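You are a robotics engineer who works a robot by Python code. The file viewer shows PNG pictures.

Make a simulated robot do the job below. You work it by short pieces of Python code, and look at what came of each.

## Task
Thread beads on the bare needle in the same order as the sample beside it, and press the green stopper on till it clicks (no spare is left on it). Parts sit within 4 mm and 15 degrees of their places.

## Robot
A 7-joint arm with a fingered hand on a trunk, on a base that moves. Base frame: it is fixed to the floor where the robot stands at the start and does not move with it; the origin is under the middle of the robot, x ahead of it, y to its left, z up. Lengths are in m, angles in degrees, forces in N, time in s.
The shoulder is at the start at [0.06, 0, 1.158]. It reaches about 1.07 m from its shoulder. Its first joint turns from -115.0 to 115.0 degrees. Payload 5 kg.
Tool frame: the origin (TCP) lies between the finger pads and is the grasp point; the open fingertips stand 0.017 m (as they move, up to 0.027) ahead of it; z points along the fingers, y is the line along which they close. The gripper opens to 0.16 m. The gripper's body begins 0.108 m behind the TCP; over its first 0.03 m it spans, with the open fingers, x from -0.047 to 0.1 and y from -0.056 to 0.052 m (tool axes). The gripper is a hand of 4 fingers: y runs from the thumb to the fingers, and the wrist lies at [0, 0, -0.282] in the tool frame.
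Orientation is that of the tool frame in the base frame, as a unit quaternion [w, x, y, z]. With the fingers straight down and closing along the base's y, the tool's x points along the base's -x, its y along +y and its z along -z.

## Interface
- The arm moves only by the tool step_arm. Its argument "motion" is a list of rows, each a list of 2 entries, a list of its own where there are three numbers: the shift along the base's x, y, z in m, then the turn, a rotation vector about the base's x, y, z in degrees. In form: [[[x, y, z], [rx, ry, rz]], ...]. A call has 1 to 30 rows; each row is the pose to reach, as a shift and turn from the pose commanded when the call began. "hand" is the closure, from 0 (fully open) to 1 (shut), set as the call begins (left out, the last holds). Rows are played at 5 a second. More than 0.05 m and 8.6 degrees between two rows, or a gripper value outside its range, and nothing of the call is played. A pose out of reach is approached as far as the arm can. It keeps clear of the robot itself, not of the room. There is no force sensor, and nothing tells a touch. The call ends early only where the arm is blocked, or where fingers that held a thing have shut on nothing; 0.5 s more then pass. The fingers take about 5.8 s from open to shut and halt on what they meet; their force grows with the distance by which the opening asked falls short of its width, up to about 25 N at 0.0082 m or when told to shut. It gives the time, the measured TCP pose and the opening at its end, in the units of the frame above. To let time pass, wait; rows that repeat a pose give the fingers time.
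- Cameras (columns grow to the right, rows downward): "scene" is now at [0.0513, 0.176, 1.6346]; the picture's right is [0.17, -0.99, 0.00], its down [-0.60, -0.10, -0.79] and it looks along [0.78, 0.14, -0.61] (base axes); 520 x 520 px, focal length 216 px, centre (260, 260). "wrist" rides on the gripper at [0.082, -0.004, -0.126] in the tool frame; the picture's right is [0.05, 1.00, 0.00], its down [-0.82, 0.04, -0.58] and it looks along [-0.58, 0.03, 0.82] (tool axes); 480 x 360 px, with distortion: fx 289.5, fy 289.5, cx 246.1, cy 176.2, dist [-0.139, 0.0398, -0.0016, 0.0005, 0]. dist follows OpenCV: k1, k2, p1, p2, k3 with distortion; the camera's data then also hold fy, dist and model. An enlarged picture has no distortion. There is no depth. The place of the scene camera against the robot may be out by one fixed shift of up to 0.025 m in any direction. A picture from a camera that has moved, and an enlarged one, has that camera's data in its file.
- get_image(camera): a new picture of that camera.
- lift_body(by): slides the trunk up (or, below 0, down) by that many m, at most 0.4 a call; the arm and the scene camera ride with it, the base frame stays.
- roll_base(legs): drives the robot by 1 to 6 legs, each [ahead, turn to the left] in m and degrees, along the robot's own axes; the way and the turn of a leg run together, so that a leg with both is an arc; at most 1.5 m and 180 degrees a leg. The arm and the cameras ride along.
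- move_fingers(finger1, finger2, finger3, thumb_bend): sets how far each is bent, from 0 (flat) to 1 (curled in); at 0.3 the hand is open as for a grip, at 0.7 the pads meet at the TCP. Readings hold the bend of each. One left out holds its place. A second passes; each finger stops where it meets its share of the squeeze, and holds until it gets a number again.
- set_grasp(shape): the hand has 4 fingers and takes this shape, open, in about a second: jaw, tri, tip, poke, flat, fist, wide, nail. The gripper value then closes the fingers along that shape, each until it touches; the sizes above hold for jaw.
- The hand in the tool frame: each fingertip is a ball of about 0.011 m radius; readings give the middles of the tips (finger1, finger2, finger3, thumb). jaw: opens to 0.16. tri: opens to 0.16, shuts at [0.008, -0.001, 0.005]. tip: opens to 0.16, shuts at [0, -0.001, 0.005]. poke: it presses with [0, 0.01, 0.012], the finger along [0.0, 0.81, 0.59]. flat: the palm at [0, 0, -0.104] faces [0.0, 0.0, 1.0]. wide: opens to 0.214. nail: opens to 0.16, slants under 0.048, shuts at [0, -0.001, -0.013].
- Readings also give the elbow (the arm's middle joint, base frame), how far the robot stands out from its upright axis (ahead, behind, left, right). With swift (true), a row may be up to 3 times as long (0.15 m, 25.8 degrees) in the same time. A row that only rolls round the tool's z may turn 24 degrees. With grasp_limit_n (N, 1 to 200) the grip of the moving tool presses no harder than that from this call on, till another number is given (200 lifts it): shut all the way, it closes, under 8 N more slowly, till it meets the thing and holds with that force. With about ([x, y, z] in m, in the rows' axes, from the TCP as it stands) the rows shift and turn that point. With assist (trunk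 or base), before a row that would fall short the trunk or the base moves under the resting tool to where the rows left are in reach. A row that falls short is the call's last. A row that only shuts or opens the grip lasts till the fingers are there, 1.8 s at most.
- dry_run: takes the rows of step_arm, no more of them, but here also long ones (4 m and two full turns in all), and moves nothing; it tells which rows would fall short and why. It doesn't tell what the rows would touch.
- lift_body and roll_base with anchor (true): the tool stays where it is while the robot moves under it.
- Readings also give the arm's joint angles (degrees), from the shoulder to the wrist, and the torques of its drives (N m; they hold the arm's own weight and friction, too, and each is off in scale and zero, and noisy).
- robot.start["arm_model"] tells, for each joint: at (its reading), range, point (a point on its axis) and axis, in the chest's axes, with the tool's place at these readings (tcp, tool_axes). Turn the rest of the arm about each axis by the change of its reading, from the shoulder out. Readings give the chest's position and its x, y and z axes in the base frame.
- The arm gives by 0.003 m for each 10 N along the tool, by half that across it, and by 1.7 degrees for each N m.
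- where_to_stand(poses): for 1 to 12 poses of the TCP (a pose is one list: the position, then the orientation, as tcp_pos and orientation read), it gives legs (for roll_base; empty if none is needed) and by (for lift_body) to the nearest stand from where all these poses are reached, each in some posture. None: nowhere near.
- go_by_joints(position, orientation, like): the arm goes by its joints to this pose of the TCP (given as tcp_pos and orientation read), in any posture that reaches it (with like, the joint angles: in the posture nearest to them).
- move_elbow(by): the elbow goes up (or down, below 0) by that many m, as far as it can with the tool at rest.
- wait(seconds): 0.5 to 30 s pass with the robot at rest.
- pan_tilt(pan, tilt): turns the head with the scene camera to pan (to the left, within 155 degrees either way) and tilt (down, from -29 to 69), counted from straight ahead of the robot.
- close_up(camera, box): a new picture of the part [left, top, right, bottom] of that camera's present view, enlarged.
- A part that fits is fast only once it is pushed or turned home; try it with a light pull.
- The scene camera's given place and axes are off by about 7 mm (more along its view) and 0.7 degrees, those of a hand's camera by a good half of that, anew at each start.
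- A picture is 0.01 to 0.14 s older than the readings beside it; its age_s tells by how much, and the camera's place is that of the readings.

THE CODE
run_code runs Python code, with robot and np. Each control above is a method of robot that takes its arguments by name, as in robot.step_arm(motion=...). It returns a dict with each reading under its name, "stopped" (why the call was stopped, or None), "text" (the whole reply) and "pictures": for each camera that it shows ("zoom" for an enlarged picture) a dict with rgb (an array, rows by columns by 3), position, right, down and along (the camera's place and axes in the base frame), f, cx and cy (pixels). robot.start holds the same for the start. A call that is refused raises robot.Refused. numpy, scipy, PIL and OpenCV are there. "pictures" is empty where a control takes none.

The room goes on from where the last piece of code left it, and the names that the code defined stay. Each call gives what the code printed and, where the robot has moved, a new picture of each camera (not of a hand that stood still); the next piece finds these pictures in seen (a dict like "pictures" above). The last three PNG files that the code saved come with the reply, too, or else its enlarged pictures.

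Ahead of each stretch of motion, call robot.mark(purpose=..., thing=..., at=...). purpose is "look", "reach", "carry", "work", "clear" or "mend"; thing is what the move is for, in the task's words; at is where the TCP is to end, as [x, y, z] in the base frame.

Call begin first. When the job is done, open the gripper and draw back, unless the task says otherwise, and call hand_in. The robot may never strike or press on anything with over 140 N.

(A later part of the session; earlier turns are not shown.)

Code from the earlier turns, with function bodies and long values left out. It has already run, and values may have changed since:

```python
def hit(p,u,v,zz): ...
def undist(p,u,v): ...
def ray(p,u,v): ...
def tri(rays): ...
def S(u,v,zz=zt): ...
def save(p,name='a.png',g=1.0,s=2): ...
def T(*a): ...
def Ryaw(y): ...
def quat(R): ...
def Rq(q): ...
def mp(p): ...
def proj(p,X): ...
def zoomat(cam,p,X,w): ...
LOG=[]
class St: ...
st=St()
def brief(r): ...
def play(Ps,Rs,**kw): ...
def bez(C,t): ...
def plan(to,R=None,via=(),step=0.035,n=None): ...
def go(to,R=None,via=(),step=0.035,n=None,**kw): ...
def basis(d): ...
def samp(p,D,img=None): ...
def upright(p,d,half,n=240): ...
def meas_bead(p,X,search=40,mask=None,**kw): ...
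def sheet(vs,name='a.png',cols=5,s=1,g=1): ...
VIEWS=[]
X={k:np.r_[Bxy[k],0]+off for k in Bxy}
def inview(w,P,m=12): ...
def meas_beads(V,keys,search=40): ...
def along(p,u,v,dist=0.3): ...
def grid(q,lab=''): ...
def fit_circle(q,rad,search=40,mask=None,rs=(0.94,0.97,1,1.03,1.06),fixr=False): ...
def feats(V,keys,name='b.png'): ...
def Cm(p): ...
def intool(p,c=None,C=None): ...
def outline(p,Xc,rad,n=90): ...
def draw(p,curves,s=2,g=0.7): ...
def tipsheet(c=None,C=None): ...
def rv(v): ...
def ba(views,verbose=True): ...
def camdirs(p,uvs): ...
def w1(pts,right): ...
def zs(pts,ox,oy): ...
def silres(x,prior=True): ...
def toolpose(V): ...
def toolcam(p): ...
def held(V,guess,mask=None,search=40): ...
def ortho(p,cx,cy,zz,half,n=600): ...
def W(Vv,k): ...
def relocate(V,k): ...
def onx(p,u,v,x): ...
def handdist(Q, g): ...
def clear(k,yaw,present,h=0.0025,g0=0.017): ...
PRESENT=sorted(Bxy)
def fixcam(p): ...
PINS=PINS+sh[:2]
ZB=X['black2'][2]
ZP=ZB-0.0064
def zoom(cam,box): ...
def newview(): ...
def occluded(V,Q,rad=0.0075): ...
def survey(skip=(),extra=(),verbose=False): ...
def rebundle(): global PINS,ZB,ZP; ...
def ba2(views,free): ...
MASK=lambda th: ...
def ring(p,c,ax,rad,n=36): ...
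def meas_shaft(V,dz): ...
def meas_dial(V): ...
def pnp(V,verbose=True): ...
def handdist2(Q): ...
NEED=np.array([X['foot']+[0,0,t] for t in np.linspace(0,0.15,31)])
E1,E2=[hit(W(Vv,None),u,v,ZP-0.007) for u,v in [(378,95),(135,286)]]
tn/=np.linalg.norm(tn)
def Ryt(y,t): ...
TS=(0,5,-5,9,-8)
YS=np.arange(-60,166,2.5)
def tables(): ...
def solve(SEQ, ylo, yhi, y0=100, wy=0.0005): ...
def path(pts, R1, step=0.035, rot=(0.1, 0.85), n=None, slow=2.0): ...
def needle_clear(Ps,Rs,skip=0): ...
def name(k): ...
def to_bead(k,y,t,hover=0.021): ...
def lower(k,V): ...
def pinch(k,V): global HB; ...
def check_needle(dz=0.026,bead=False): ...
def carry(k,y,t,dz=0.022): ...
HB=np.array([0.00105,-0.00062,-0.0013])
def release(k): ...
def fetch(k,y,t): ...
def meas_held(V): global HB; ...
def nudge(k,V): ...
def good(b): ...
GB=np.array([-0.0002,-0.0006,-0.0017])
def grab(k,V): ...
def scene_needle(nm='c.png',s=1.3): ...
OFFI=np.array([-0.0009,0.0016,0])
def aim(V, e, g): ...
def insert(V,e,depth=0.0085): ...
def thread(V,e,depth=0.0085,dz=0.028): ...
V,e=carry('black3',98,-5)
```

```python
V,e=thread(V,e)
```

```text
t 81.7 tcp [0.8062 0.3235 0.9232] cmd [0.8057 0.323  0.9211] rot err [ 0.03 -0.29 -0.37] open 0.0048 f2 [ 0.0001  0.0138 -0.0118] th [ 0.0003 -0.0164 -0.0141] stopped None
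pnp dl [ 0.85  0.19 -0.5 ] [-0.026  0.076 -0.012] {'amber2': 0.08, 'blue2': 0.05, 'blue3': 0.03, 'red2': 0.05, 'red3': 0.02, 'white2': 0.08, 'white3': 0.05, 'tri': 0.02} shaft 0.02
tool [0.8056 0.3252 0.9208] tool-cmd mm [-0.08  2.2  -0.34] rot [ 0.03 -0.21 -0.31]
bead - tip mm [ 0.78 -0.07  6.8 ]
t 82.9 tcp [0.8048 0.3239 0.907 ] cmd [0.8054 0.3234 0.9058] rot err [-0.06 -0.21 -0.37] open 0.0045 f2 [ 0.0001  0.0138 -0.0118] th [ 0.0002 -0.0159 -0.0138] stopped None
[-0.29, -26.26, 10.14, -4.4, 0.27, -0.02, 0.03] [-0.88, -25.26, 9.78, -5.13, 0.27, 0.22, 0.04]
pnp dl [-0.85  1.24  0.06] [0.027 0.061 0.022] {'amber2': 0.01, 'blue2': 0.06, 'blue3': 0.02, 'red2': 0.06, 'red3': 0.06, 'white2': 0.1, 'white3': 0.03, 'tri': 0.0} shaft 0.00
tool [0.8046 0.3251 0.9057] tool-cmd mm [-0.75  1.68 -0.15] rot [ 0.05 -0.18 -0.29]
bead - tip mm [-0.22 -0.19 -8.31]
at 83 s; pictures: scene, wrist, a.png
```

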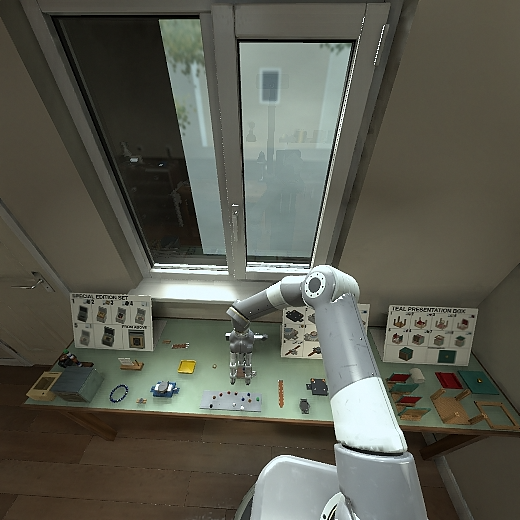

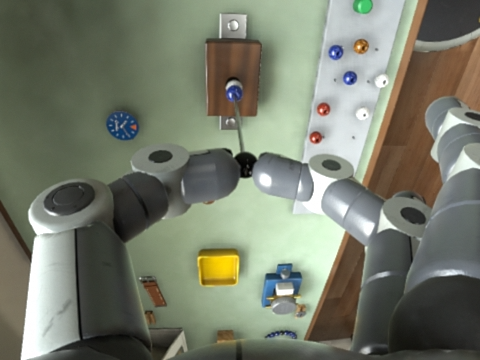

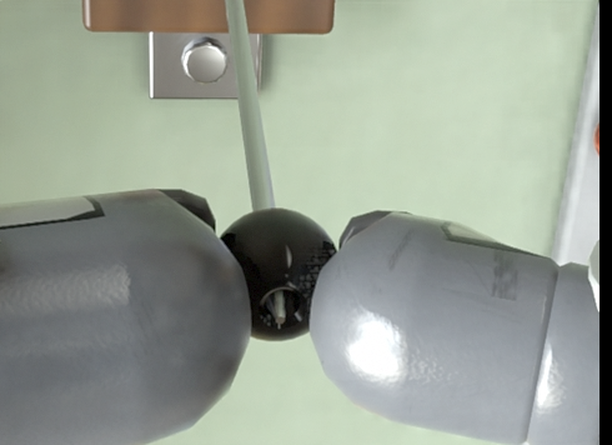

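```python
release('black3')
V=to_bead('red1',100,0); V=grab('red1',V)
```

```text
t 84.4 tcp [0.8048 0.324  0.9074] cmd [0.8054 0.3234 0.9058] rot err [ 0.03 -0.29 -0.37] open 0.0156 f2 [-0.0002  0.0195 -0.0118] th [-0.0004 -0.0211 -0.0136] stopped None
bead 4 height over the block mm 41.9 fit 0.25
needle clearance [ 8. 11. 21. 34. 43. 59. 68. 75. 74. 70. 68. 68.]
t 87.2 tcp [0.692  0.4026 0.7816] cmd [0.6917 0.4034 0.781 ] rot err [-0.18  0.15 -0.02] open 0.0157 f2 [-0.0002  0.0195 -0.0118] th [-0.0004 -0.0211 -0.0136] stopped None
pnp dl [ 0.16  0.22 -0.21] [-0.001 -0.006  0.004] {'red1': 0.02, 'red2': 0.03, 'white2': 0.01} shaft 0.00
tool [0.6926 0.4042 0.7803] tool-cmd mm [ 0.92  0.76 -0.67] rot [-0.24  0.07 -0.05]
bead in tool [-0.9335 -0.0226 18.622 ]
t 88.2 tcp [0.6912 0.4041 0.7619] cmd [0.6903 0.4047 0.7606] rot err [-0.16 -0.01 -0.02] open 0.0157 f2 [-0.0002  0.0195 -0.0118] th [-0.0004 -0.0211 -0.0136] stopped None
pnp dl [-1.18  0.39  0.62] [0.01  0.013 0.012] {'red2': 0.02, 'white2': 0.02} shaft 0.00
tool [0.6905 0.4054 0.7612] tool-cmd mm [0.23 0.62 0.6 ] rot [-0.13 -0.01 -0.02]
bead in tool [ 0.6889 -1.8571 -0.4251] [0.45, -26.1, 8.32, -2.64, -0.01, -0.07, 0.1] [-0.6, -26.18, 8.23, -3.09, 0.03, -0.06, 0.11]
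t 88.7 tcp [0.6906 0.4051 0.7611] cmd [0.6911 0.4043 0.7595] rot err [-0.01  0.16 -0.02] open 0.0157 f2 [-0.0002  0.0195 -0.0118] th [-0.0004 -0.0211 -0.0136] stopped None
pnp dl [0.22 0.85 0.92] [ 0.02  -0.002  0.005] {'amber1': 0.01, 'red2': 0.02, 'white2': 0.01} shaft 0.00
tool [0.6906 0.4054 0.7601] tool-cmd mm [-0.49  1.09  0.52] rot [-0.12  0.06  0.  ]
bead in tool [ 0.7441 -1.7221 -1.5884] [-0.67, -26.0, 8.01, -3.23, 0.05, -0.03, 0.08]
t 90.0 tcp [0.6907 0.4051 0.7614] cmd [0.6911 0.4043 0.7595] rot err [ 0.   -0.   -0.02] open 0.0063 f2 [-0.0002  0.013  -0.0119] th [-0.0003 -0.0165 -0.0135] stopped None
[-0.78, -25.44, 8.45, -2.36, 0.19, 0.08, -0.01]
pnp dl [0.31 0.9  1.18] [ 0.017 -0.004  0.003] {'red2': 0.04, 'white2': 0.03} shaft 0.00
tool [0.6909 0.4055 0.7605] tool-cmd mm [-0.21  1.16  0.98] rot [-0.12  0.02  0.  ]
bead in tool (as it stood) [ 0.764  -1.4437 -1.126 ]
at 90 s; pictures: scene, wrist, c.png, a.png
```

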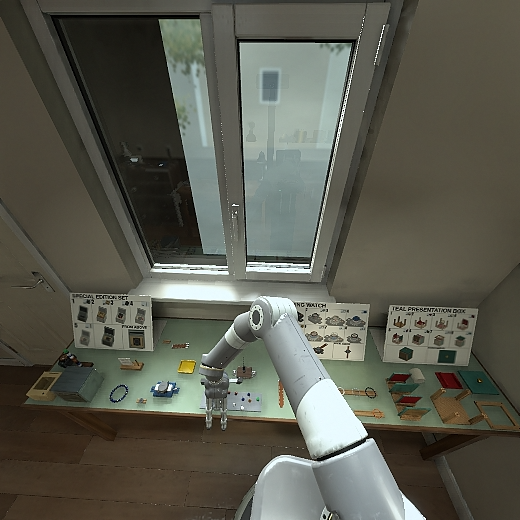

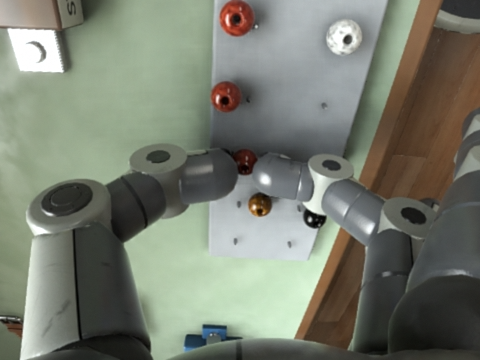

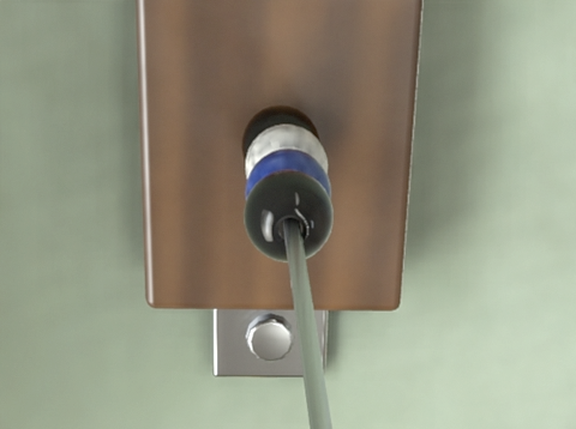

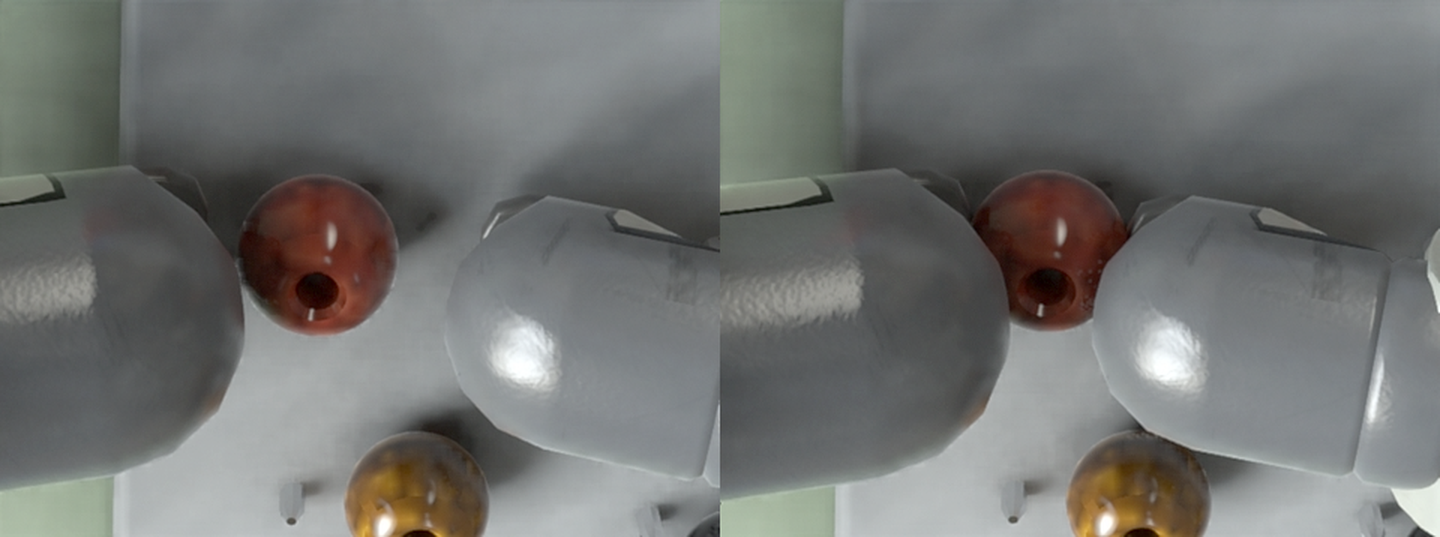

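```python
HB[1]=-0.0008
V,e=carry('red1',98,0)
```

```text
needle clearance [69. 69. 69. 70. 73. 76. 68. 64. 51. 43. 38. 31. 23. 15. 13.] [np.float64(1.5), np.float64(3.7), np.float64(14.4), np.float64(31.8)]
t 93.5 tcp [0.8055 0.3255 0.9279] cmd [0.8047 0.3248 0.9272] rot err [-0.06 -0.25  0.03] open 0.0061 f2 [-0.0002  0.013  -0.0119] th [-0.0003 -0.0165 -0.0135] stopped None
pnp dl [-1.71  1.26  0.08] [0.021 0.094 0.038] {'amber2': 0.07, 'blue2': 0.02, 'blue3': 0.03, 'red2': 0.07, 'red3': 0.03, 'white2': 0.07, 'white3': 0.04, 'tri': 0.01} shaft 0.00
tool [0.8044 0.3268 0.9268] tool-cmd mm [-0.33  2.08 -0.42] rot [-0.16 -0.12  0.06]
held bead in tool mm [ 2.04 -0.83 -2.64] e 0.10
 by pick height [ 1.09 -0.8  -1.13]
bead - tip mm [-0.19  0.17 12.09]
at 94 s; pictures: scene, wrist, a.png
```

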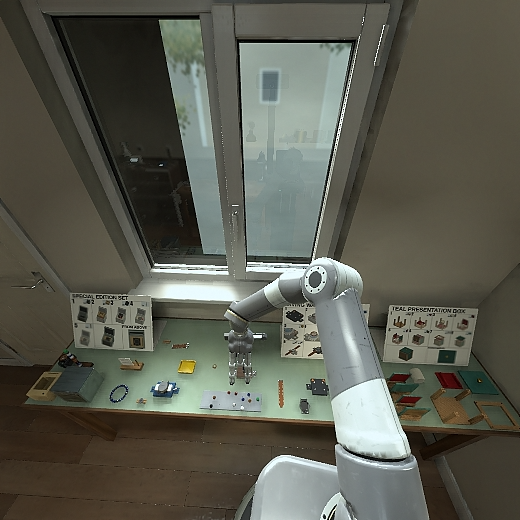

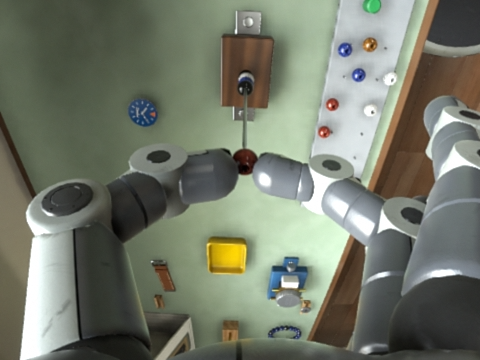

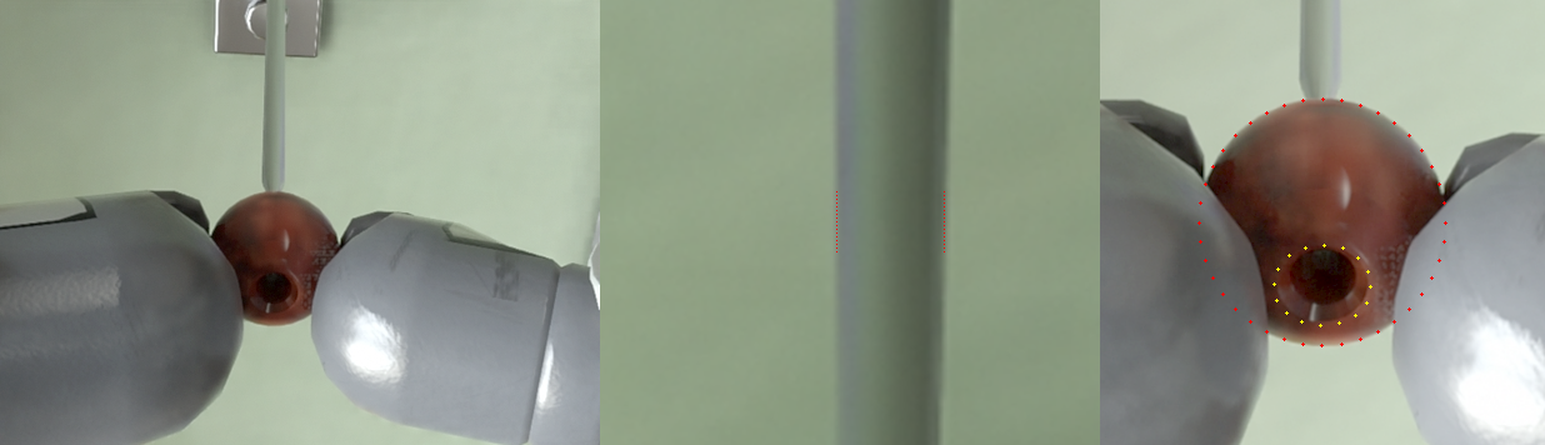

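```python
V['z']['stop']=zoomat('wrist',V['w'],X['stop'],72)
def insert(V,e,depth=0.0085):
    P0=np.r_[aim(V,e,0.55),st.pos[2]]; L=e[2]+depth; A=(0.1,0.3,0.57,0.83,1) if L<0.018 else (0.1,0.25,0.43,0.64,0.85,1)
    play([P0-[0,0,L*a] for a in A],[st.R]*len(A)); print(st.r['joint torques'],LOG[-2][2]['joint torques'])
    return check_needle(0)
V,e=insert(V,e)
V['z']['stop']=zoomat('wrist',V['w'],X['stop'],72); Vs2=V
SQ=[]
for Vv in (VIEWS[0],Vs2):
    z=W(Vv,'stop'); SQ.append(upright(z,X['stop']-z['position'],0.012/np.linalg.norm(X['stop']-z['position']),500)); print(np.degrees(np.arcsin(-SQ[-1]['along'][2])))
sheet([grid(q) for q in SQ],'b.png',2)
```

```text
t 95.3 tcp [0.8051 0.3244 0.9097] cmd [0.8052 0.3249 0.9066] rot err [-0.06 -0.25  0.03] open 0.0061 f2 [-0.0002  0.013  -0.0119] th [-0.0003 -0.0165 -0.0135] stopped None
[0.45, -24.93, 8.52, -4.62, 0.11, 0.4, 0.04] [-0.68, -25.4, 9.11, -5.0, 0.02, -0.05, 0.13]
pnp dl [-0.56 -0.23 -0.44] [-0.019  0.049  0.023] {'amber2': 0.07, 'blue2': 0.04, 'blue3': 0.01, 'red2': 0.07, 'red3': 0.07, 'white2': 0.11, 'white3': 0.06, 'tri': 0.0} shaft 0.00
tool [0.8046 0.3261 0.9072] tool-cmd mm [-0.65  1.2   0.55] rot [-0.15 -0.15  0.09]
bead - tip mm [-0.   -0.62 -7.53]
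77.09752055167428
66.67400979846917
at 95 s; pictures: scene, wrist, a.png, b.png
```

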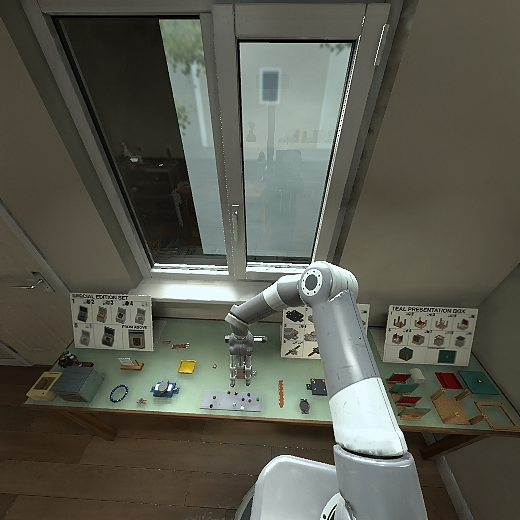

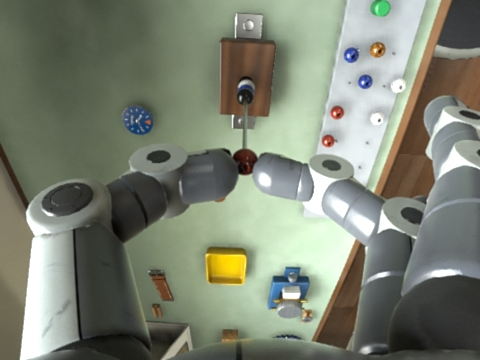

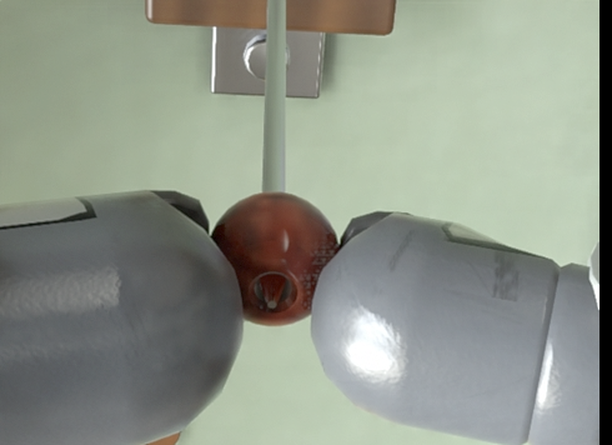

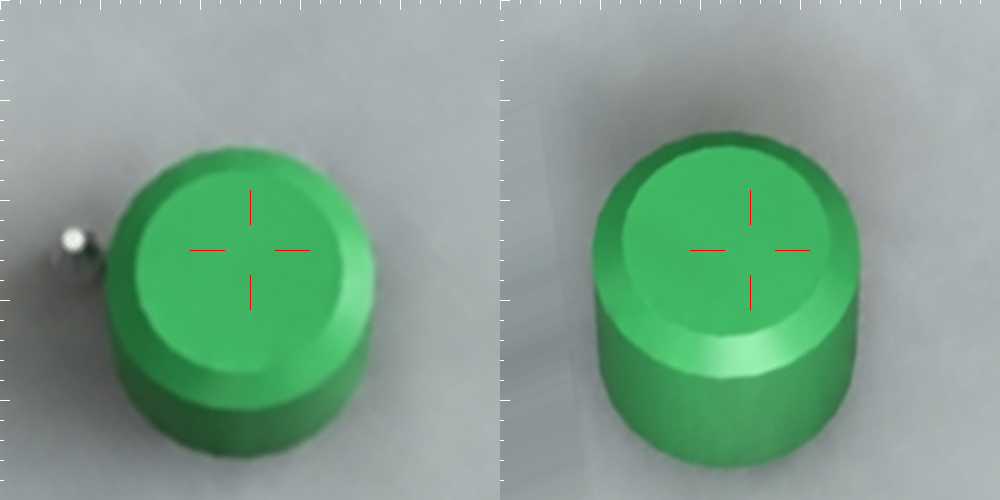

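```python
release('red1')
ST=tri([ray(SQ[0],240,271),ray(SQ[1],226,241)]); print(ST,ST[0][2]-ZP,X['stop']); X['stop']=ST[0]
def tables(TS=(0,5,-5,9,-8)):
    CB={};CP={};CN={}
    a=np.linspace(0,2*np.pi,16,endpoint=False); SP=np.vstack([X['stop']+np.c_[r_*np.cos(a),r_*np.sin(a),0*a-dz] for r_,dz in ((0.005,0),(0.0065,0.0015),(0.0065,0.006),(0.0065,0.011))])
    for k in PRESENT:
        for y in YS:
          for t in TS:
            R=Ryt(y,t); tcp=np.r_[X[k][:2],ZB]-R@GB; oth=[j for j in PRESENT if j not in (k,'stop')]
            O=(np.vstack([[X[j] for j in oth],SP])-tcp)@R
            dd=1000*np.minimum(np.min([handdist(O,g) for g in (0.007,0.012,0.0175)],0),handdist2(O)-0.002)
            CB[k,y,t]=dict(zip(oth,dd-7))
            if k!='stop': CB[k,y,t]['stop']=dd[len(oth):].min()
            Pn=(np.c_[PINS,np.full(len(PINS),ZP+0.0034)]-tcp)@R
            CP[k,y,t]=1000*min((handdist(Pn,g)-0.0012).min() for g in np.linspace(0.007,0.0175,5))
            cn=1000*(handdist2((NEED-tcp)@R).min()-0.007)-10
            for x_ in (-.03,.03):
                for y_,z_,m in ((0.125,-0.0145,0),(0.112,-0.006,0)):
                    Q=tcp+R@[x_,y_,z_]; dn=(Q-E1)@tn; top=ZP if 0.02<dn<0.11 and 0.2<Q[1]<0.505 else ZP-0.007
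                    cn=min(cn,1000*(np.hypot(max(-dn,0),max(Q[2]-top,0))-0.0125))
            CN[k,y,t]=cn
    return CB,CP,CN
CB,CP,CN=tables(); SEQ=['amber','red','white','blue','white','black','stop']
solve(SEQ,-60,165); solve(SEQ,20,165)
def options(k,gone=(),m=1.0,ylo=-60):
    for t in TS:
        o=[(float(y),round(float(min(v for j,v in CB[k,y,t].items() if j not in gone)),1),round(float(CP[k,y,t]),1),round(float(CN[k,y,t]))) for y in YS if y>=ylo]
        o=[a for a in o if min(a[1],a[2]+0.5,a[3])>m]
        if o: print(k,'without',gone,'tilt',t,o)
options('amber2'); options('red3',['amber1']); options('red2',['amber1'])
for g in (['white3'],['white2']): options('blue2',['amber1','red3']+g); options('blue3',['amber1','red3']+g)
```

```text
t 96.6 tcp [0.8052 0.3245 0.9096] cmd [0.8052 0.3249 0.9066] rot err [-0.06 -0.25  0.03] open 0.016 f2 [ 0.      0.0182 -0.0117] th [-0.0001 -0.0208 -0.0136] stopped None
bead 5 height over the block mm 60.5 fit 0.14
(array([0.7048, 0.2406, 0.7694]), [np.float64(5.046230442868973e-06), np.float64(5.046230442812723e-06)]) 0.014124264414306031 [0.7051 0.2418 0.7691]
1.1 (('amber2', 60.0, -8, 2.3, 2.4, 21), ('red3', 135.0, -5, 3.2, 1.7, 3), ('white2', 100.0, 0, 8.4, 4.1, 38), ('blue2', -17.5, -5, 4.2, 2.1, 8), ('white3', 50.0, 0, 5.8, 2.2, 13), ('black2', -7.5, -5, 9.0, 5.4, 15), ('stop', 130.0, 0, 6.7, 2.5, 7))
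1.23 (('amber2', 60.0, -8, 2.3, 2.4, 21), ('red3', 135.0, -5, 3.2, 1.7, 3), ('white3', 50.0, 0, 5.8, 2.2, 13), ('blue3', 82.5, 0, 3.2, 0.8, 9), ('white2', 100.0, 0, 8.4, 4.1, 38), ('black2', 162.5, 0, 9.0, 2.5, 5), ('stop', 145.0, -5, 9.0, 5.2, 15))
amber2 without () tilt -5 [(65.0, 1.4, 1.0, 18)]
amber2 without () tilt -8 [(57.5, 1.8, 2.9, 21), (60.0, 2.3, 2.4, 21), (62.5, 1.7, 1.9, 22)]
red3 without ['amber1'] tilt 0 [(130.0, 1.6, 0.7, 5)]
red3 without ['amber1'] tilt -5 [(32.5, 2.9, 1.0, 2), (35.0, 4.0, 0.7, 2), (127.5, 5.0, 0.9, 2), (130.0, 4.2, 1.2, 2), (132.5, 3.6, 1.4, 3), (135.0, 3.2, 1.7, 3)]
at 97 s; pictures: scene, wrist, c.png
```

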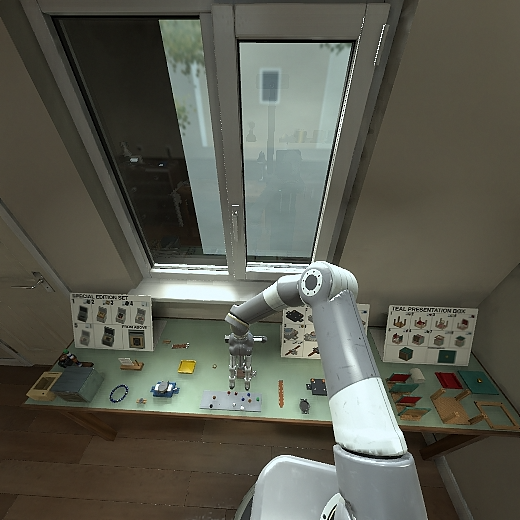

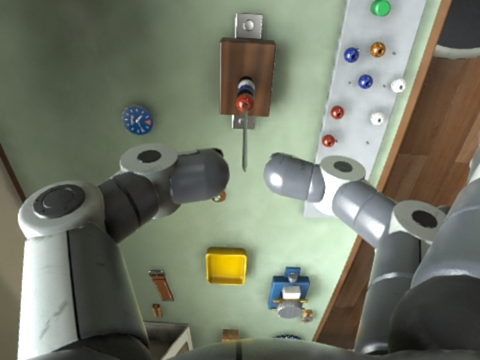

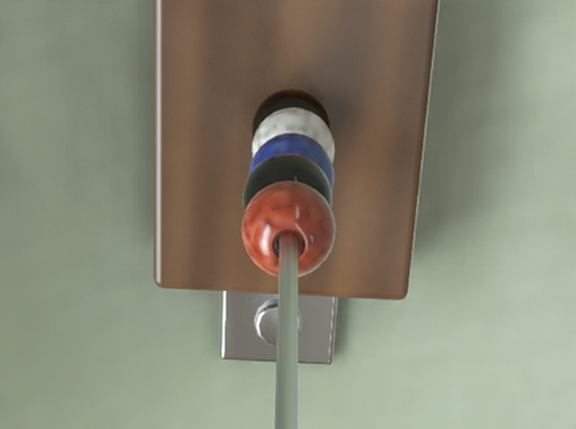

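```python
GB=np.array([-0.0002,-0.0006,-0.0013]); OFFP=np.array([0.0001,0.0011,0.0002]); ANT=np.array([0.0004,-0.0003,0.0002])
V=to_bead('amber2',60,-8)
```

```text
needle clearance [ 9. 14. 24. 33. 38. 54. 67. 54. 47. 45. 45.]
t 99.2 tcp [0.6931 0.2721 0.7814] cmd [0.6922 0.2731 0.7812] rot err [ 0.08  0.21 -0.24] open 0.0158 f2 [ 0.      0.0182 -0.0117] th [-0.0001 -0.0208 -0.0136] stopped None
pnp dl [-0.42  1.2   0.21] [ 0.049  0.024 -0.004] {'amber1': 0.04, 'amber2': 0.03, 'red2': 0.01, 'red3': 0.06} shaft 0.00
tool [0.6935 0.2743 0.7794] tool-cmd mm [ 1.28  1.18 -1.81] rot [ 0.08  0.17 -0.07]
bead in tool [ 0.458  -2.3326 17.6372]
at 99 s; pictures: scene, wrist, 543_zoom.png, 544_zoom.png, 545_zoom.png
```

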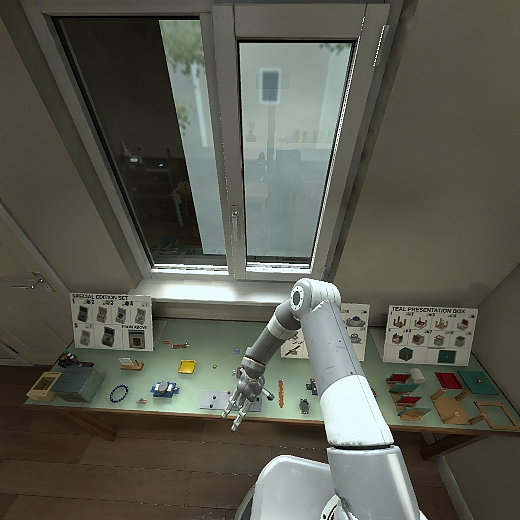

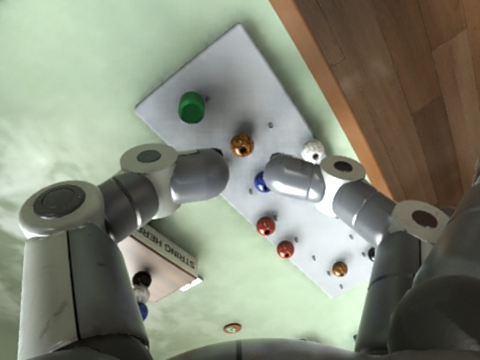

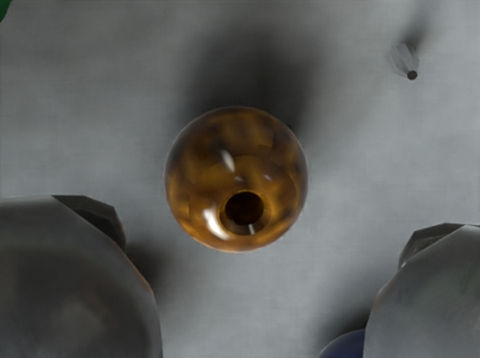

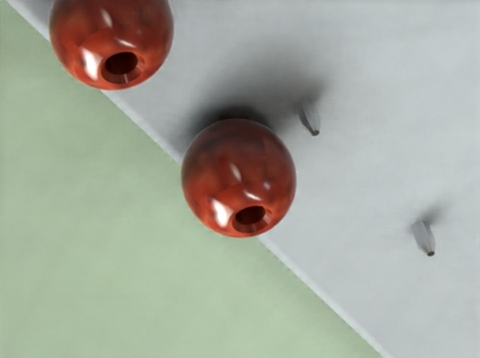

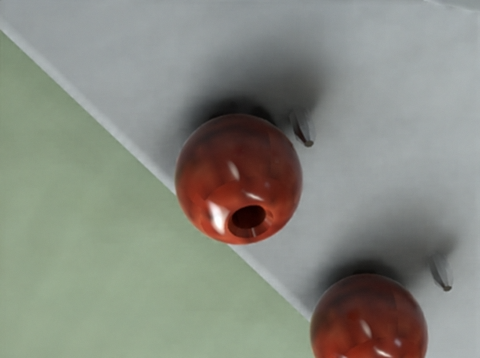

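```python
OFFD=np.array([0.0005,0.0006,0.0002])
def look(k):
    V=survey(skip=[k]); p_,R_=pnp(V); b=R_.T@(X[k]-p_); print('bead in tool',b*1000,st.r['joint torques'],LOG[-2][2]['joint torques'])
    V['z']['tips']=zoom('wrist',[190,120,310,210]); save(V['z']['tips'],'a.png',0.7,1.5)
    return V,b
def lower(k,V,short=0.0,g=0.5):
    p_,R_=toolpose(V); e=X[k]-R_@GB-p_+(p_-V['cmd']-OFFD)*g+[0,0,short]
    go(st.pos+e,via=[st.pos+e*[1,1,0.25]],step=0.009)
    return look(k)
def nudge(k,V):
    p_,R_=toolpose(V); e=(X[k]-R_@GB-p_)*[0.7,0.7,1]
    if abs(e[2])>0.0025: play([st.pos+e*[1,1,0.5],st.pos+e],[st.R]*2)
    else: play([st.pos+e],[st.R])
    return look(k)
def grab(k,V,short=0.0):
    assert k in V['obs']
    V,b=lower(k,V,short)
    for i in range(3 if short else 2):
        if not good(b): V,b=nudge(k,V)
    if good(b): V=pinch(k,V)
    else: print('NOT PINCHED')
    return V
V=grab('amber2',V,0.004)
```

```text
t 100.1 tcp [0.693  0.2733 0.7665] cmd [0.6914 0.2733 0.7652] rot err [ 0.14  0.11 -0.24] open 0.0158 f2 [ 0.      0.0182 -0.0117] th [-0.0001 -0.0208 -0.0136] stopped None
pnp dl [-0.29 -0.16 -1.04] [-0.052  0.     0.047] {'amber1': 0.04, 'red2': 0.02, 'red3': 0.04} shaft 0.00
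tool [0.6923 0.2736 0.7664] tool-cmd mm [0.85 0.24 1.11] rot [ 0.11  0.11 -0.15]
bead in tool [-0.7795 -1.1514  4.5994] [-1.08, -24.28, 6.66, -1.35, 0.08, -0.16, 0.09] [-0.79, -23.99, 7.01, -1.41, 0.04, -0.14, 0.07]
t 100.8 tcp [0.6919 0.2753 0.7615] cmd [0.6915 0.2738 0.7593] rot err [ 0.08  0.21 -0.24] open 0.0158 f2 [ 0.      0.0182 -0.0117] th [-0.0001 -0.0208 -0.0136] stopped None
pnp dl [ 0.15 -0.2   0.39] [0.016 0.002 0.015] {'amber1': 0.03, 'red2': 0.03, 'red3': 0.01} shaft 0.00
tool [0.6919 0.275  0.7601] tool-cmd mm [0.47 1.23 0.73] rot [ 0.12  0.21 -0.03]
bead in tool [ 0.2848 -1.2732 -1.7843] [-0.64, -24.61, 7.07, -1.54, 0.08, -0.18, 0.05] [-1.08, -24.28, 6.66, -1.35, 0.08, -0.16, 0.09]
t 102.1 tcp [0.6922 0.2731 0.7617] cmd [0.6915 0.2738 0.7593] rot err [ 0.14  0.11 -0.24] open 0.0062 f2 [-0.0006  0.0119 -0.0128] th [ 0.0001 -0.0167 -0.0139] stopped None
[-0.18, -24.25, 6.65, -1.17, 0.09, 0.0, 0.07]
pnp dl [0.19 0.06 0.15] [ 0.008 -0.003  0.   ] {'red2': 0.02, 'red3': 0.02} shaft 0.00
tool [0.6922 0.2754 0.7604] tool-cmd mm [0.74 1.62 1.04] rot [ 0.14  0.15 -0.04]
bead in tool (as it stood) [ 0.7655 -1.2756 -1.47  ]
at 102 s; pictures: scene, wrist, a.png
```

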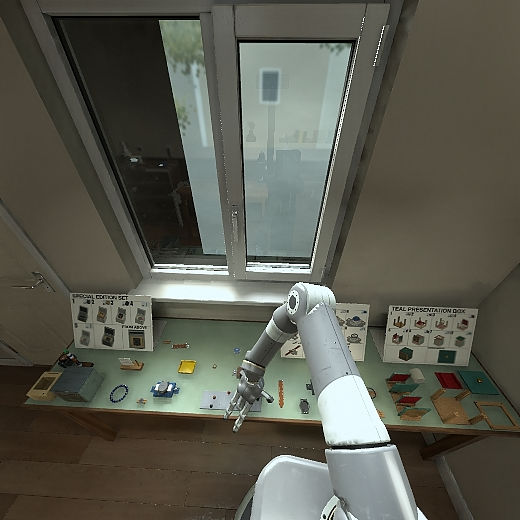

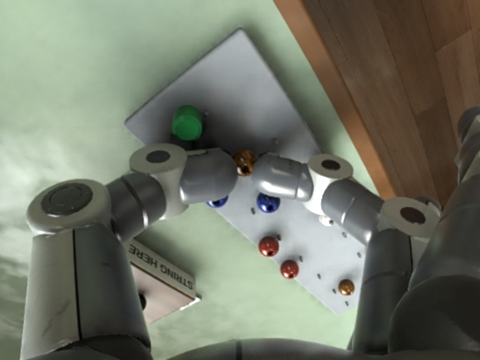

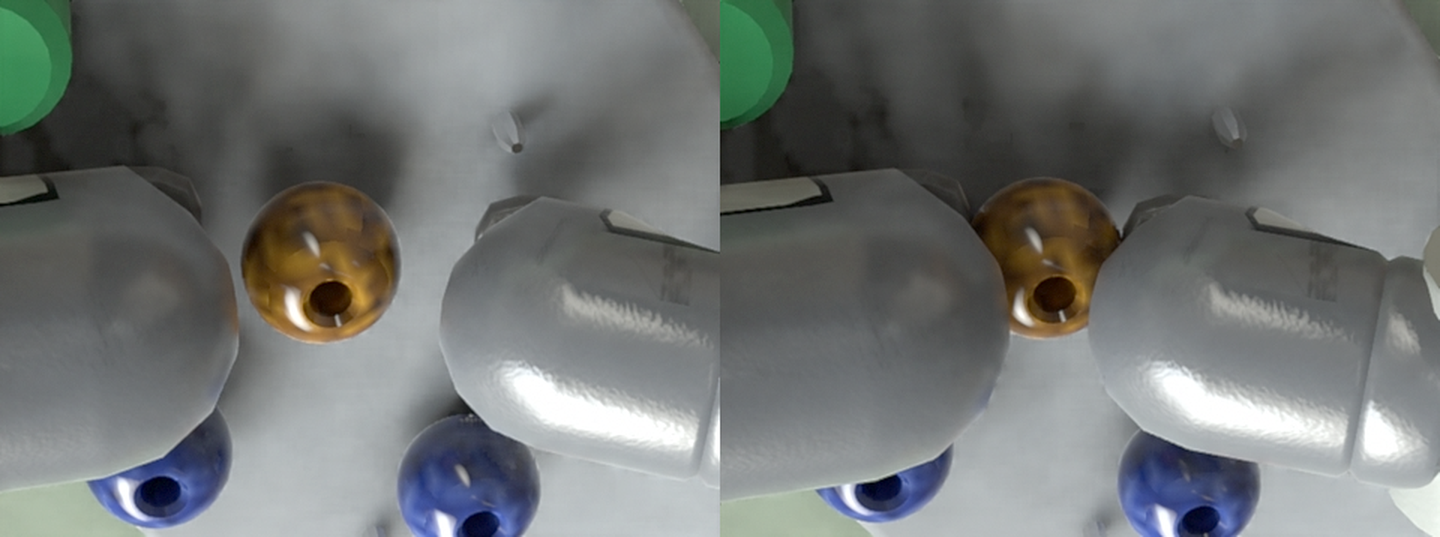

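```python
HB[1]=-0.001; OFFN=np.array([-0.0004,0.0018,-0.0002])
V,e=carry('amber2',105,-8)
```

```text
needle clearance [44. 44. 45. 46. 49. 57. 46. 37. 26. 32. 31. 22. 13. 11.] [np.float64(1.5), np.float64(4.1), np.float64(16.1), np.float64(35.3)]
t 105.3 tcp [0.8056 0.3238 0.9281] cmd [0.8046 0.3243 0.927 ] rot err [-0.09 -0.16 -0.25] open 0.0054 f2 [-0.0006  0.0119 -0.0128] th [ 0.0001 -0.0167 -0.0139] stopped None
pnp dl [ 0.04 -0.18  0.31] [-0.039  0.1    0.062] {'blue2': 0.05, 'blue3': 0.04, 'red2': 0.07, 'red3': 0.04, 'white2': 0.08, 'white3': 0.05, 'tri': 0.02} shaft 0.01
tool [0.8042 0.3259 0.9263] tool-cmd mm [-0.38  1.52 -0.72] rot [-0.12 -0.16 -0.23]
held bead in tool mm [ 1.34 -1.22 -2.62] e 0.09
 by pick height [ 0.61 -1.2  -1.47]
bead - tip mm [ 0.27 -0.28 12.1 ]
at 105 s; pictures: scene, wrist, a.png
```

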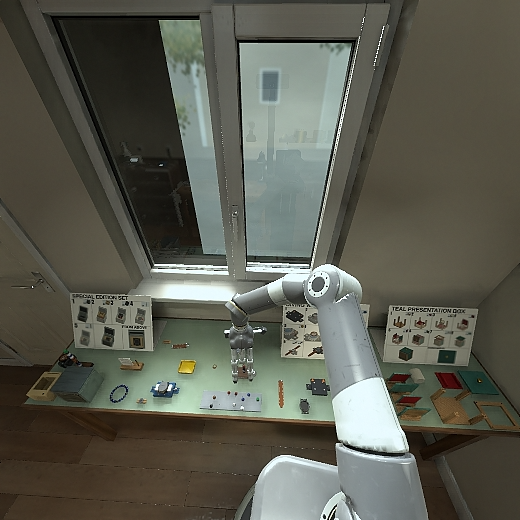

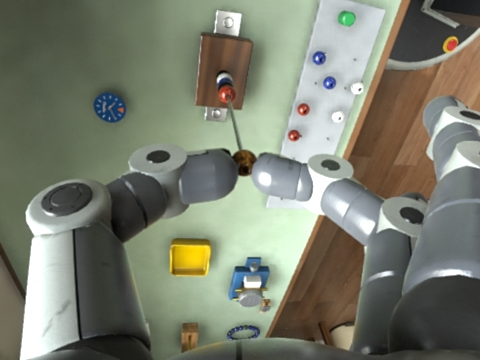

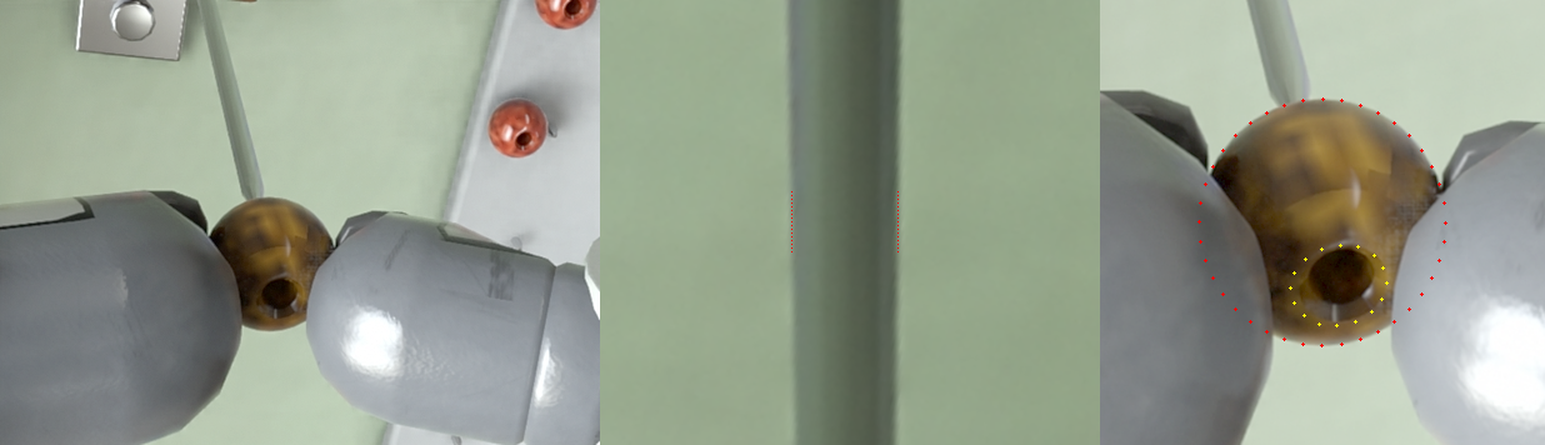

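```python
V,e=insert(V,e,0.008)
GB=np.array([-0.0002,-0.0006,-0.0014])
CB,CP,CN=tables(); SEQ=['red','white','blue','white','black','stop']
solve(SEQ,-60,165); solve(SEQ,20,165)
options('red3',m=0.5); options('red2',m=0.5)
```

```text
t 106.8 tcp [0.8042 0.3253 0.9062] cmd [0.8046 0.3246 0.907 ] rot err [-0.09 -0.16 -0.25] open 0.0054 f2 [-0.0006  0.0119 -0.0128] th [ 0.0001 -0.0167 -0.0139] stopped None
[-0.39, -26.79, 10.29, -4.65, 0.17, -0.1, 0.08] [-0.09, -26.95, 10.03, -4.98, 0.21, 0.19, 0.05]
pnp dl [-0.42 -0.61 -0.6 ] [-0.045  0.072 -0.005] {'blue2': 0.07, 'blue3': 0.05, 'red2': 0.02, 'red3': 0.03, 'white2': 0.11, 'white3': 0.08, 'tri': 0.02} shaft 0.00
tool [0.8042 0.3263 0.9065] tool-cmd mm [-0.34  1.76 -0.4 ] rot [-0.08 -0.2  -0.25]
bead - tip mm [ 0.32  0.2  -7.68]
0.84 (('red3', 135.0, -5, 3.5, 1.8, 3), ('white3', 50.0, 0, 6.0, 2.2, 13), ('blue2', -17.5, -5, 4.3, 2.1, 8), ('white2', 100.0, 0, 8.5, 4.4, 38), ('black2', -5.0, -5, 9.0, 5.0, 15), ('stop', 130.0, 0, 6.8, 2.6, 7))
0.93 (('red3', 135.0, -5, 3.5, 1.8, 3), ('white3', 50.0, 0, 6.0, 2.2, 13), ('blue3', 82.5, 0, 3.3, 0.9, 9), ('white2', 100.0, 0, 8.5, 4.4, 38), ('black2', 162.5, 0, 9.0, 2.7, 6), ('stop', 142.5, -5, 9.0, 4.9, 15))
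red3 without () tilt 0 [(122.5, 2.7, 0.1, 6), (125.0, 2.3, 0.3, 6), (127.5, 2.1, 0.6, 6), (130.0, 1.8, 0.8, 6), (132.5, 0.9, 1.1, 6)]
red3 without () tilt -5 [(122.5, 6.8, 0.5, 1), (125.0, 6.2, 0.8, 1), (127.5, 5.3, 1.0, 2), (130.0, 4.5, 1.3, 2), (132.5, 3.9, 1.5, 3), (135.0, 3.5, 1.8, 3), (137.5, 3.4, 2.1, 1)]
red2 without () tilt 0 [(-30.0, 0.9, 0.7, 6)]
red2 without () tilt -5 [(40.0, 1.2, 0.1, 8)]
at 107 s; pictures: scene, wrist, a.png
```

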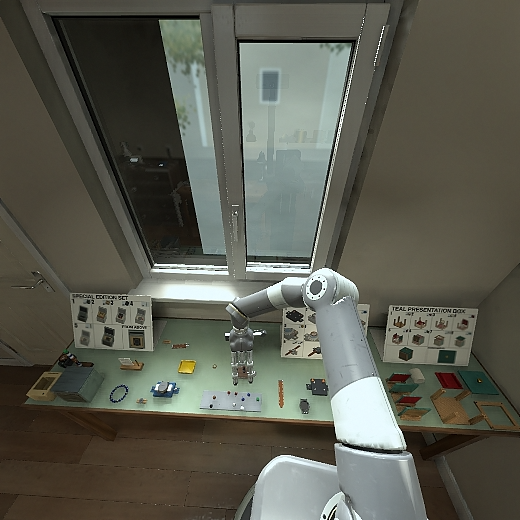

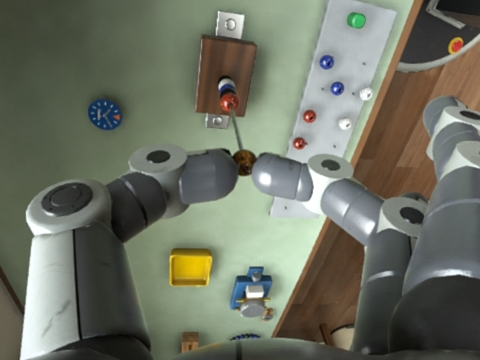

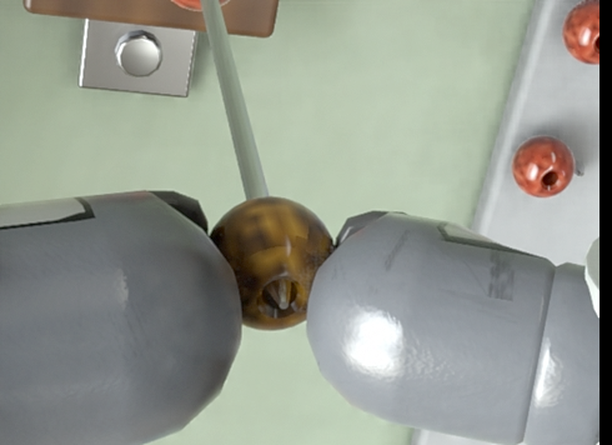

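```python
release('amber2')
OFFP=np.array([0.0004,0.0012,-0.0002])
V=to_bead('red3',135,-5)
```

```text
t 108.1 tcp [0.8043 0.3255 0.9065] cmd [0.8046 0.3246 0.907 ] rot err [ 0.09 -0.3  -0.26] open 0.0161 f2 [-0.0002  0.0185 -0.0108] th [ 0.     -0.0212 -0.0144] stopped None
bead 6 height over the block mm 73.5 fit 0.44
needle clearance [ 9. 11. 23. 27. 27. 40. 45. 31. 24. 21. 21.]
t 110.8 tcp [0.7088 0.3408 0.7828] cmd [0.7085 0.3385 0.7815] rot err [ 0.19  0.08 -0.08] open 0.016 f2 [-0.0002  0.0185 -0.0108] th [ 0.     -0.0212 -0.0144] stopped None
pnp dl [-0.45  0.7   0.35] [0.009 0.034 0.019] {'amber1': 0.09, 'black2': 0.05, 'blue2': 0.04, 'blue3': 0.02, 'red3': 0.12} shaft 0.00
tool [0.7085 0.3421 0.7817] tool-cmd mm [0.06 3.64 0.2 ] rot [0.05 0.08 0.01]
bead in tool [ 1.7974 -0.994  20.0483]
at 111 s; pictures: scene, wrist, c.png
```

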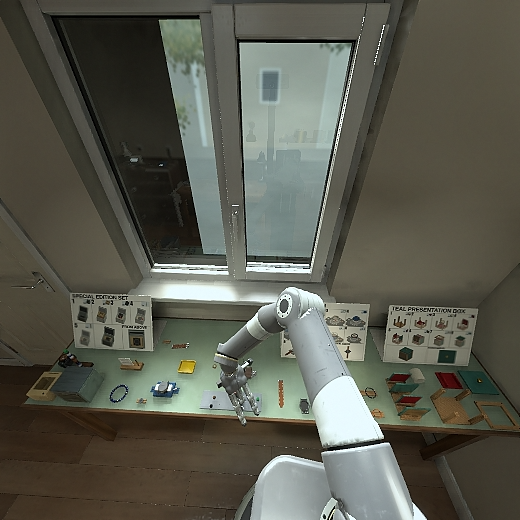

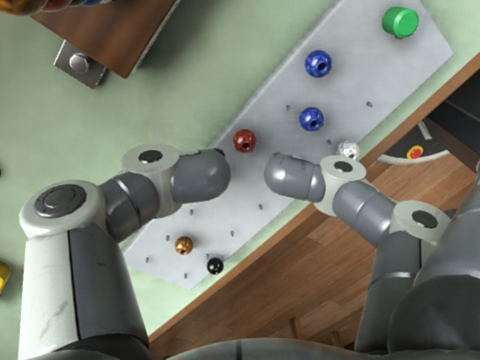

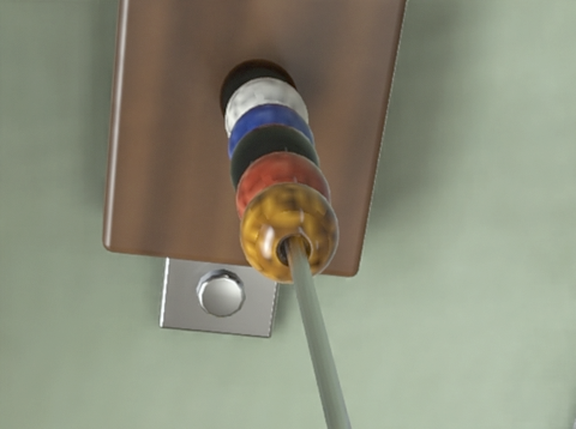

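```python
V=grab('red3',V,0.004)
```

```text
t 111.7 tcp [0.7099 0.3382 0.7653] cmd [0.7086 0.3375 0.7641] rot err [ 0.19  0.08 -0.08] open 0.016 f2 [-0.0002  0.0185 -0.0108] th [ 0.     -0.0212 -0.0144] stopped None
pnp dl [-0.58  1.3  -1.07] [-0.013  0.001 -0.005] {'amber1': 0.05, 'black2': 0.03, 'blue2': 0.04, 'blue3': 0.03} shaft 0.00
tool [0.7096 0.34   0.765 ] tool-cmd mm [1.06 2.48 0.87] rot [ 0.09  0.11 -0.04]
bead in tool [-0.4847 -0.2023  3.3187] [-0.46, -25.73, 9.07, -2.18, 0.08, 0.12, 0.02] [-0.55, -24.46, 9.28, -2.26, 0.05, 0.06, 0.11]
t 112.4 tcp [0.7085 0.3381 0.7615] cmd [0.708  0.3373 0.7594] rot err [ 0.19  0.08 -0.08] open 0.016 f2 [-0.0002  0.0185 -0.0108] th [ 0.     -0.0212 -0.0144] stopped None
pnp dl [-0.09  0.83 -0.29] [ 0.005  0.011 -0.02 ] {'amber1': 0.06, 'black2': 0.05, 'blue3': 0.01} shaft 0.00
tool [0.7096 0.3392 0.7599] tool-cmd mm [1.61 1.87 0.43] rot [ 0.11  0.03 -0.07]
bead in tool [-1.109  -0.366  -1.8159] [0.23, -25.43, 9.09, -2.16, 0.07, 0.12, 0.04] [-0.46, -25.73, 9.07, -2.18, 0.08, 0.12, 0.02]
t 113.7 tcp [0.7084 0.3383 0.7619] cmd [0.708  0.3373 0.7594] rot err [ 0.19  0.08 -0.08] open 0.0054 f2 [ 0.0004  0.0128 -0.0115] th [ 0.0001 -0.0174 -0.0143] stopped None
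[-0.47, -25.24, 9.02, -1.7, 0.17, 0.28, 0.07]
pnp dl [ 0.03  0.73 -0.24] [ 0.01   0.014 -0.009] {'amber1': 0.06, 'black2': 0.05, 'blue3': 0.01} shaft 0.00
tool [0.7096 0.3393 0.7603] tool-cmd mm [1.54 2.04 0.9 ] rot [ 0.16  0.02 -0.04]
bead in tool (as it stood) [-0.9405 -0.3355 -1.3375]
at 114 s; pictures: scene, wrist, a.png
```

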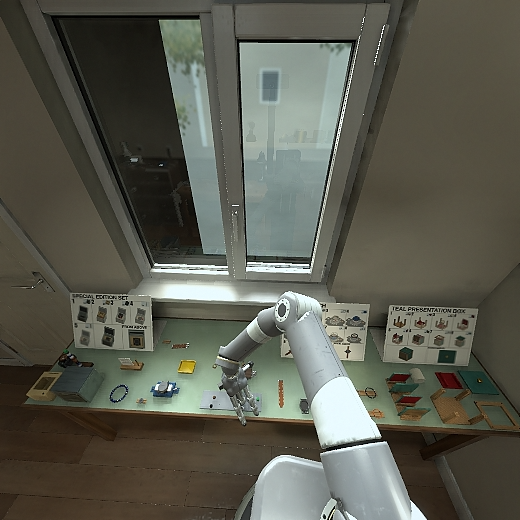

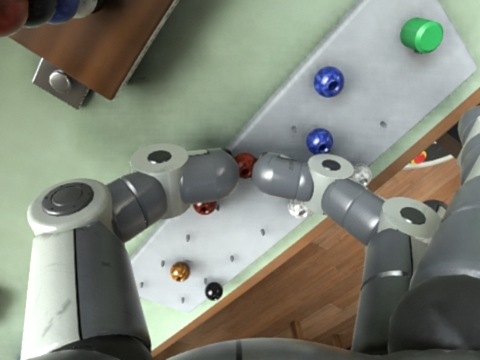

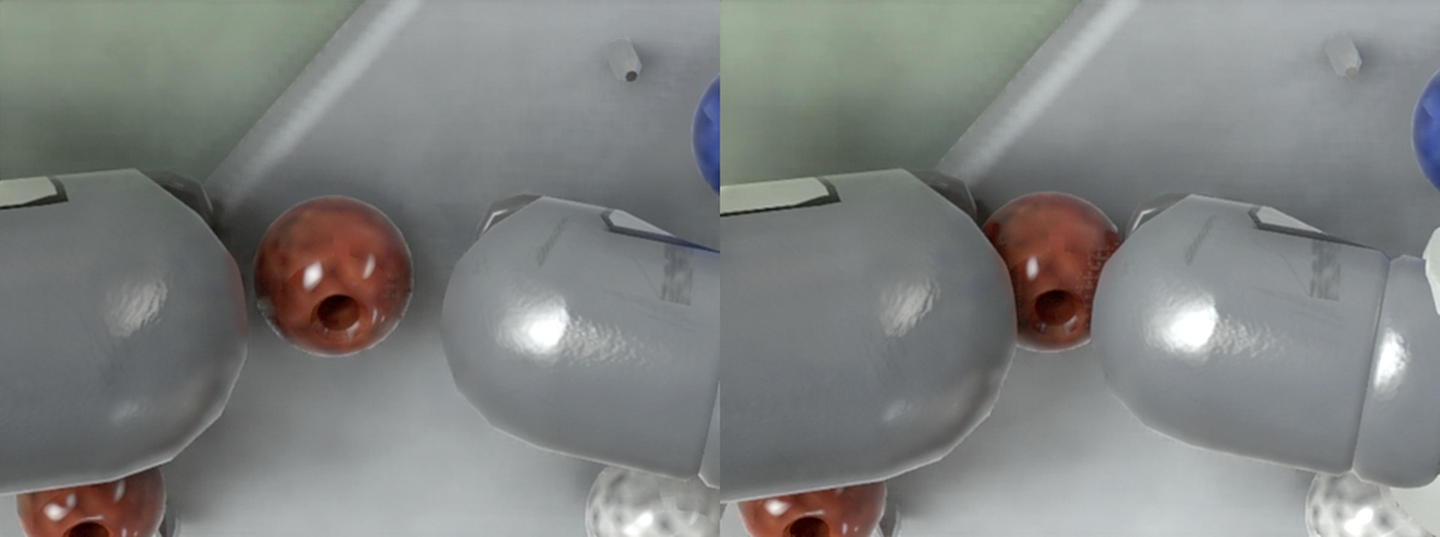

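```python
def carry(k,y,t,dz=0.022):
    R=Ryt(y,t); H=X['tip']+[0,0,0.0063+0.006]-R@HB-OFFN; P0=st.pos.copy()
    for lift,mix in ((0.03,0.4),(0.06,0.3),(0.09,0.2),(0.12,0.1)):
        up=P0+[0,0,lift]; pts=[up,np.r_[P0[:2],0.89+lift*0.3],np.r_[(1-mix)*P0[:2]+mix*H[:2],0.97],np.r_[H[:2],0.965],H+[0,0,0.01],H]
        Pd,Rd=path(pts,R,n=80); nc=needle_clear(Pd,Rd); low=min(c for c,p in zip(nc,Pd) if np.linalg.norm(p[:2]-H[:2])>0.02)
        if low>=18: break
    print('lift',lift,'clearance',low); assert low>=15
    Ps,Rs=path(pts,R,step=0.035); Ps=[P0+[0,0,0.0015]]+Ps; Rs=[st.R]+Rs
    robot.mark(purpose='carry',thing=name(k),at=[float(a) for a in X['tip']-[0,0,0.01]])
    play(Ps,Rs); PRESENT.remove(k)
    return check_needle(dz,True)
V,e=carry('red3',102,-5)
```

```text
lift 0.03 clearance 20.0
t 117.0 tcp [0.8072 0.322  0.9273] cmd [0.8057 0.3229 0.9271] rot err [ 0.12 -0.02  0.01] open 0.005 f2 [ 0.0001  0.0126 -0.0114] th [-0.0001 -0.0164 -0.0132] stopped None
pnp dl [ 0.8   0.03 -0.44] [-0.078  0.108  0.012] {'blue2': 0.06, 'blue3': 0.03, 'red2': 0.05, 'white2': 0.12, 'white3': 0.04, 'tri': 0.02} shaft 0.02
tool [0.8062 0.3237 0.9261] tool-cmd mm [ 0.51  0.77 -1.  ] rot [0.09 0.08 0.11]
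held bead in tool mm [-0.17 -0.56 -2.27] e 0.09
 by pick height [-0.77 -0.53 -1.34]
bead - tip mm [ 1.21 -1.32 11.76]
at 117 s; pictures: scene, wrist, a.png
```

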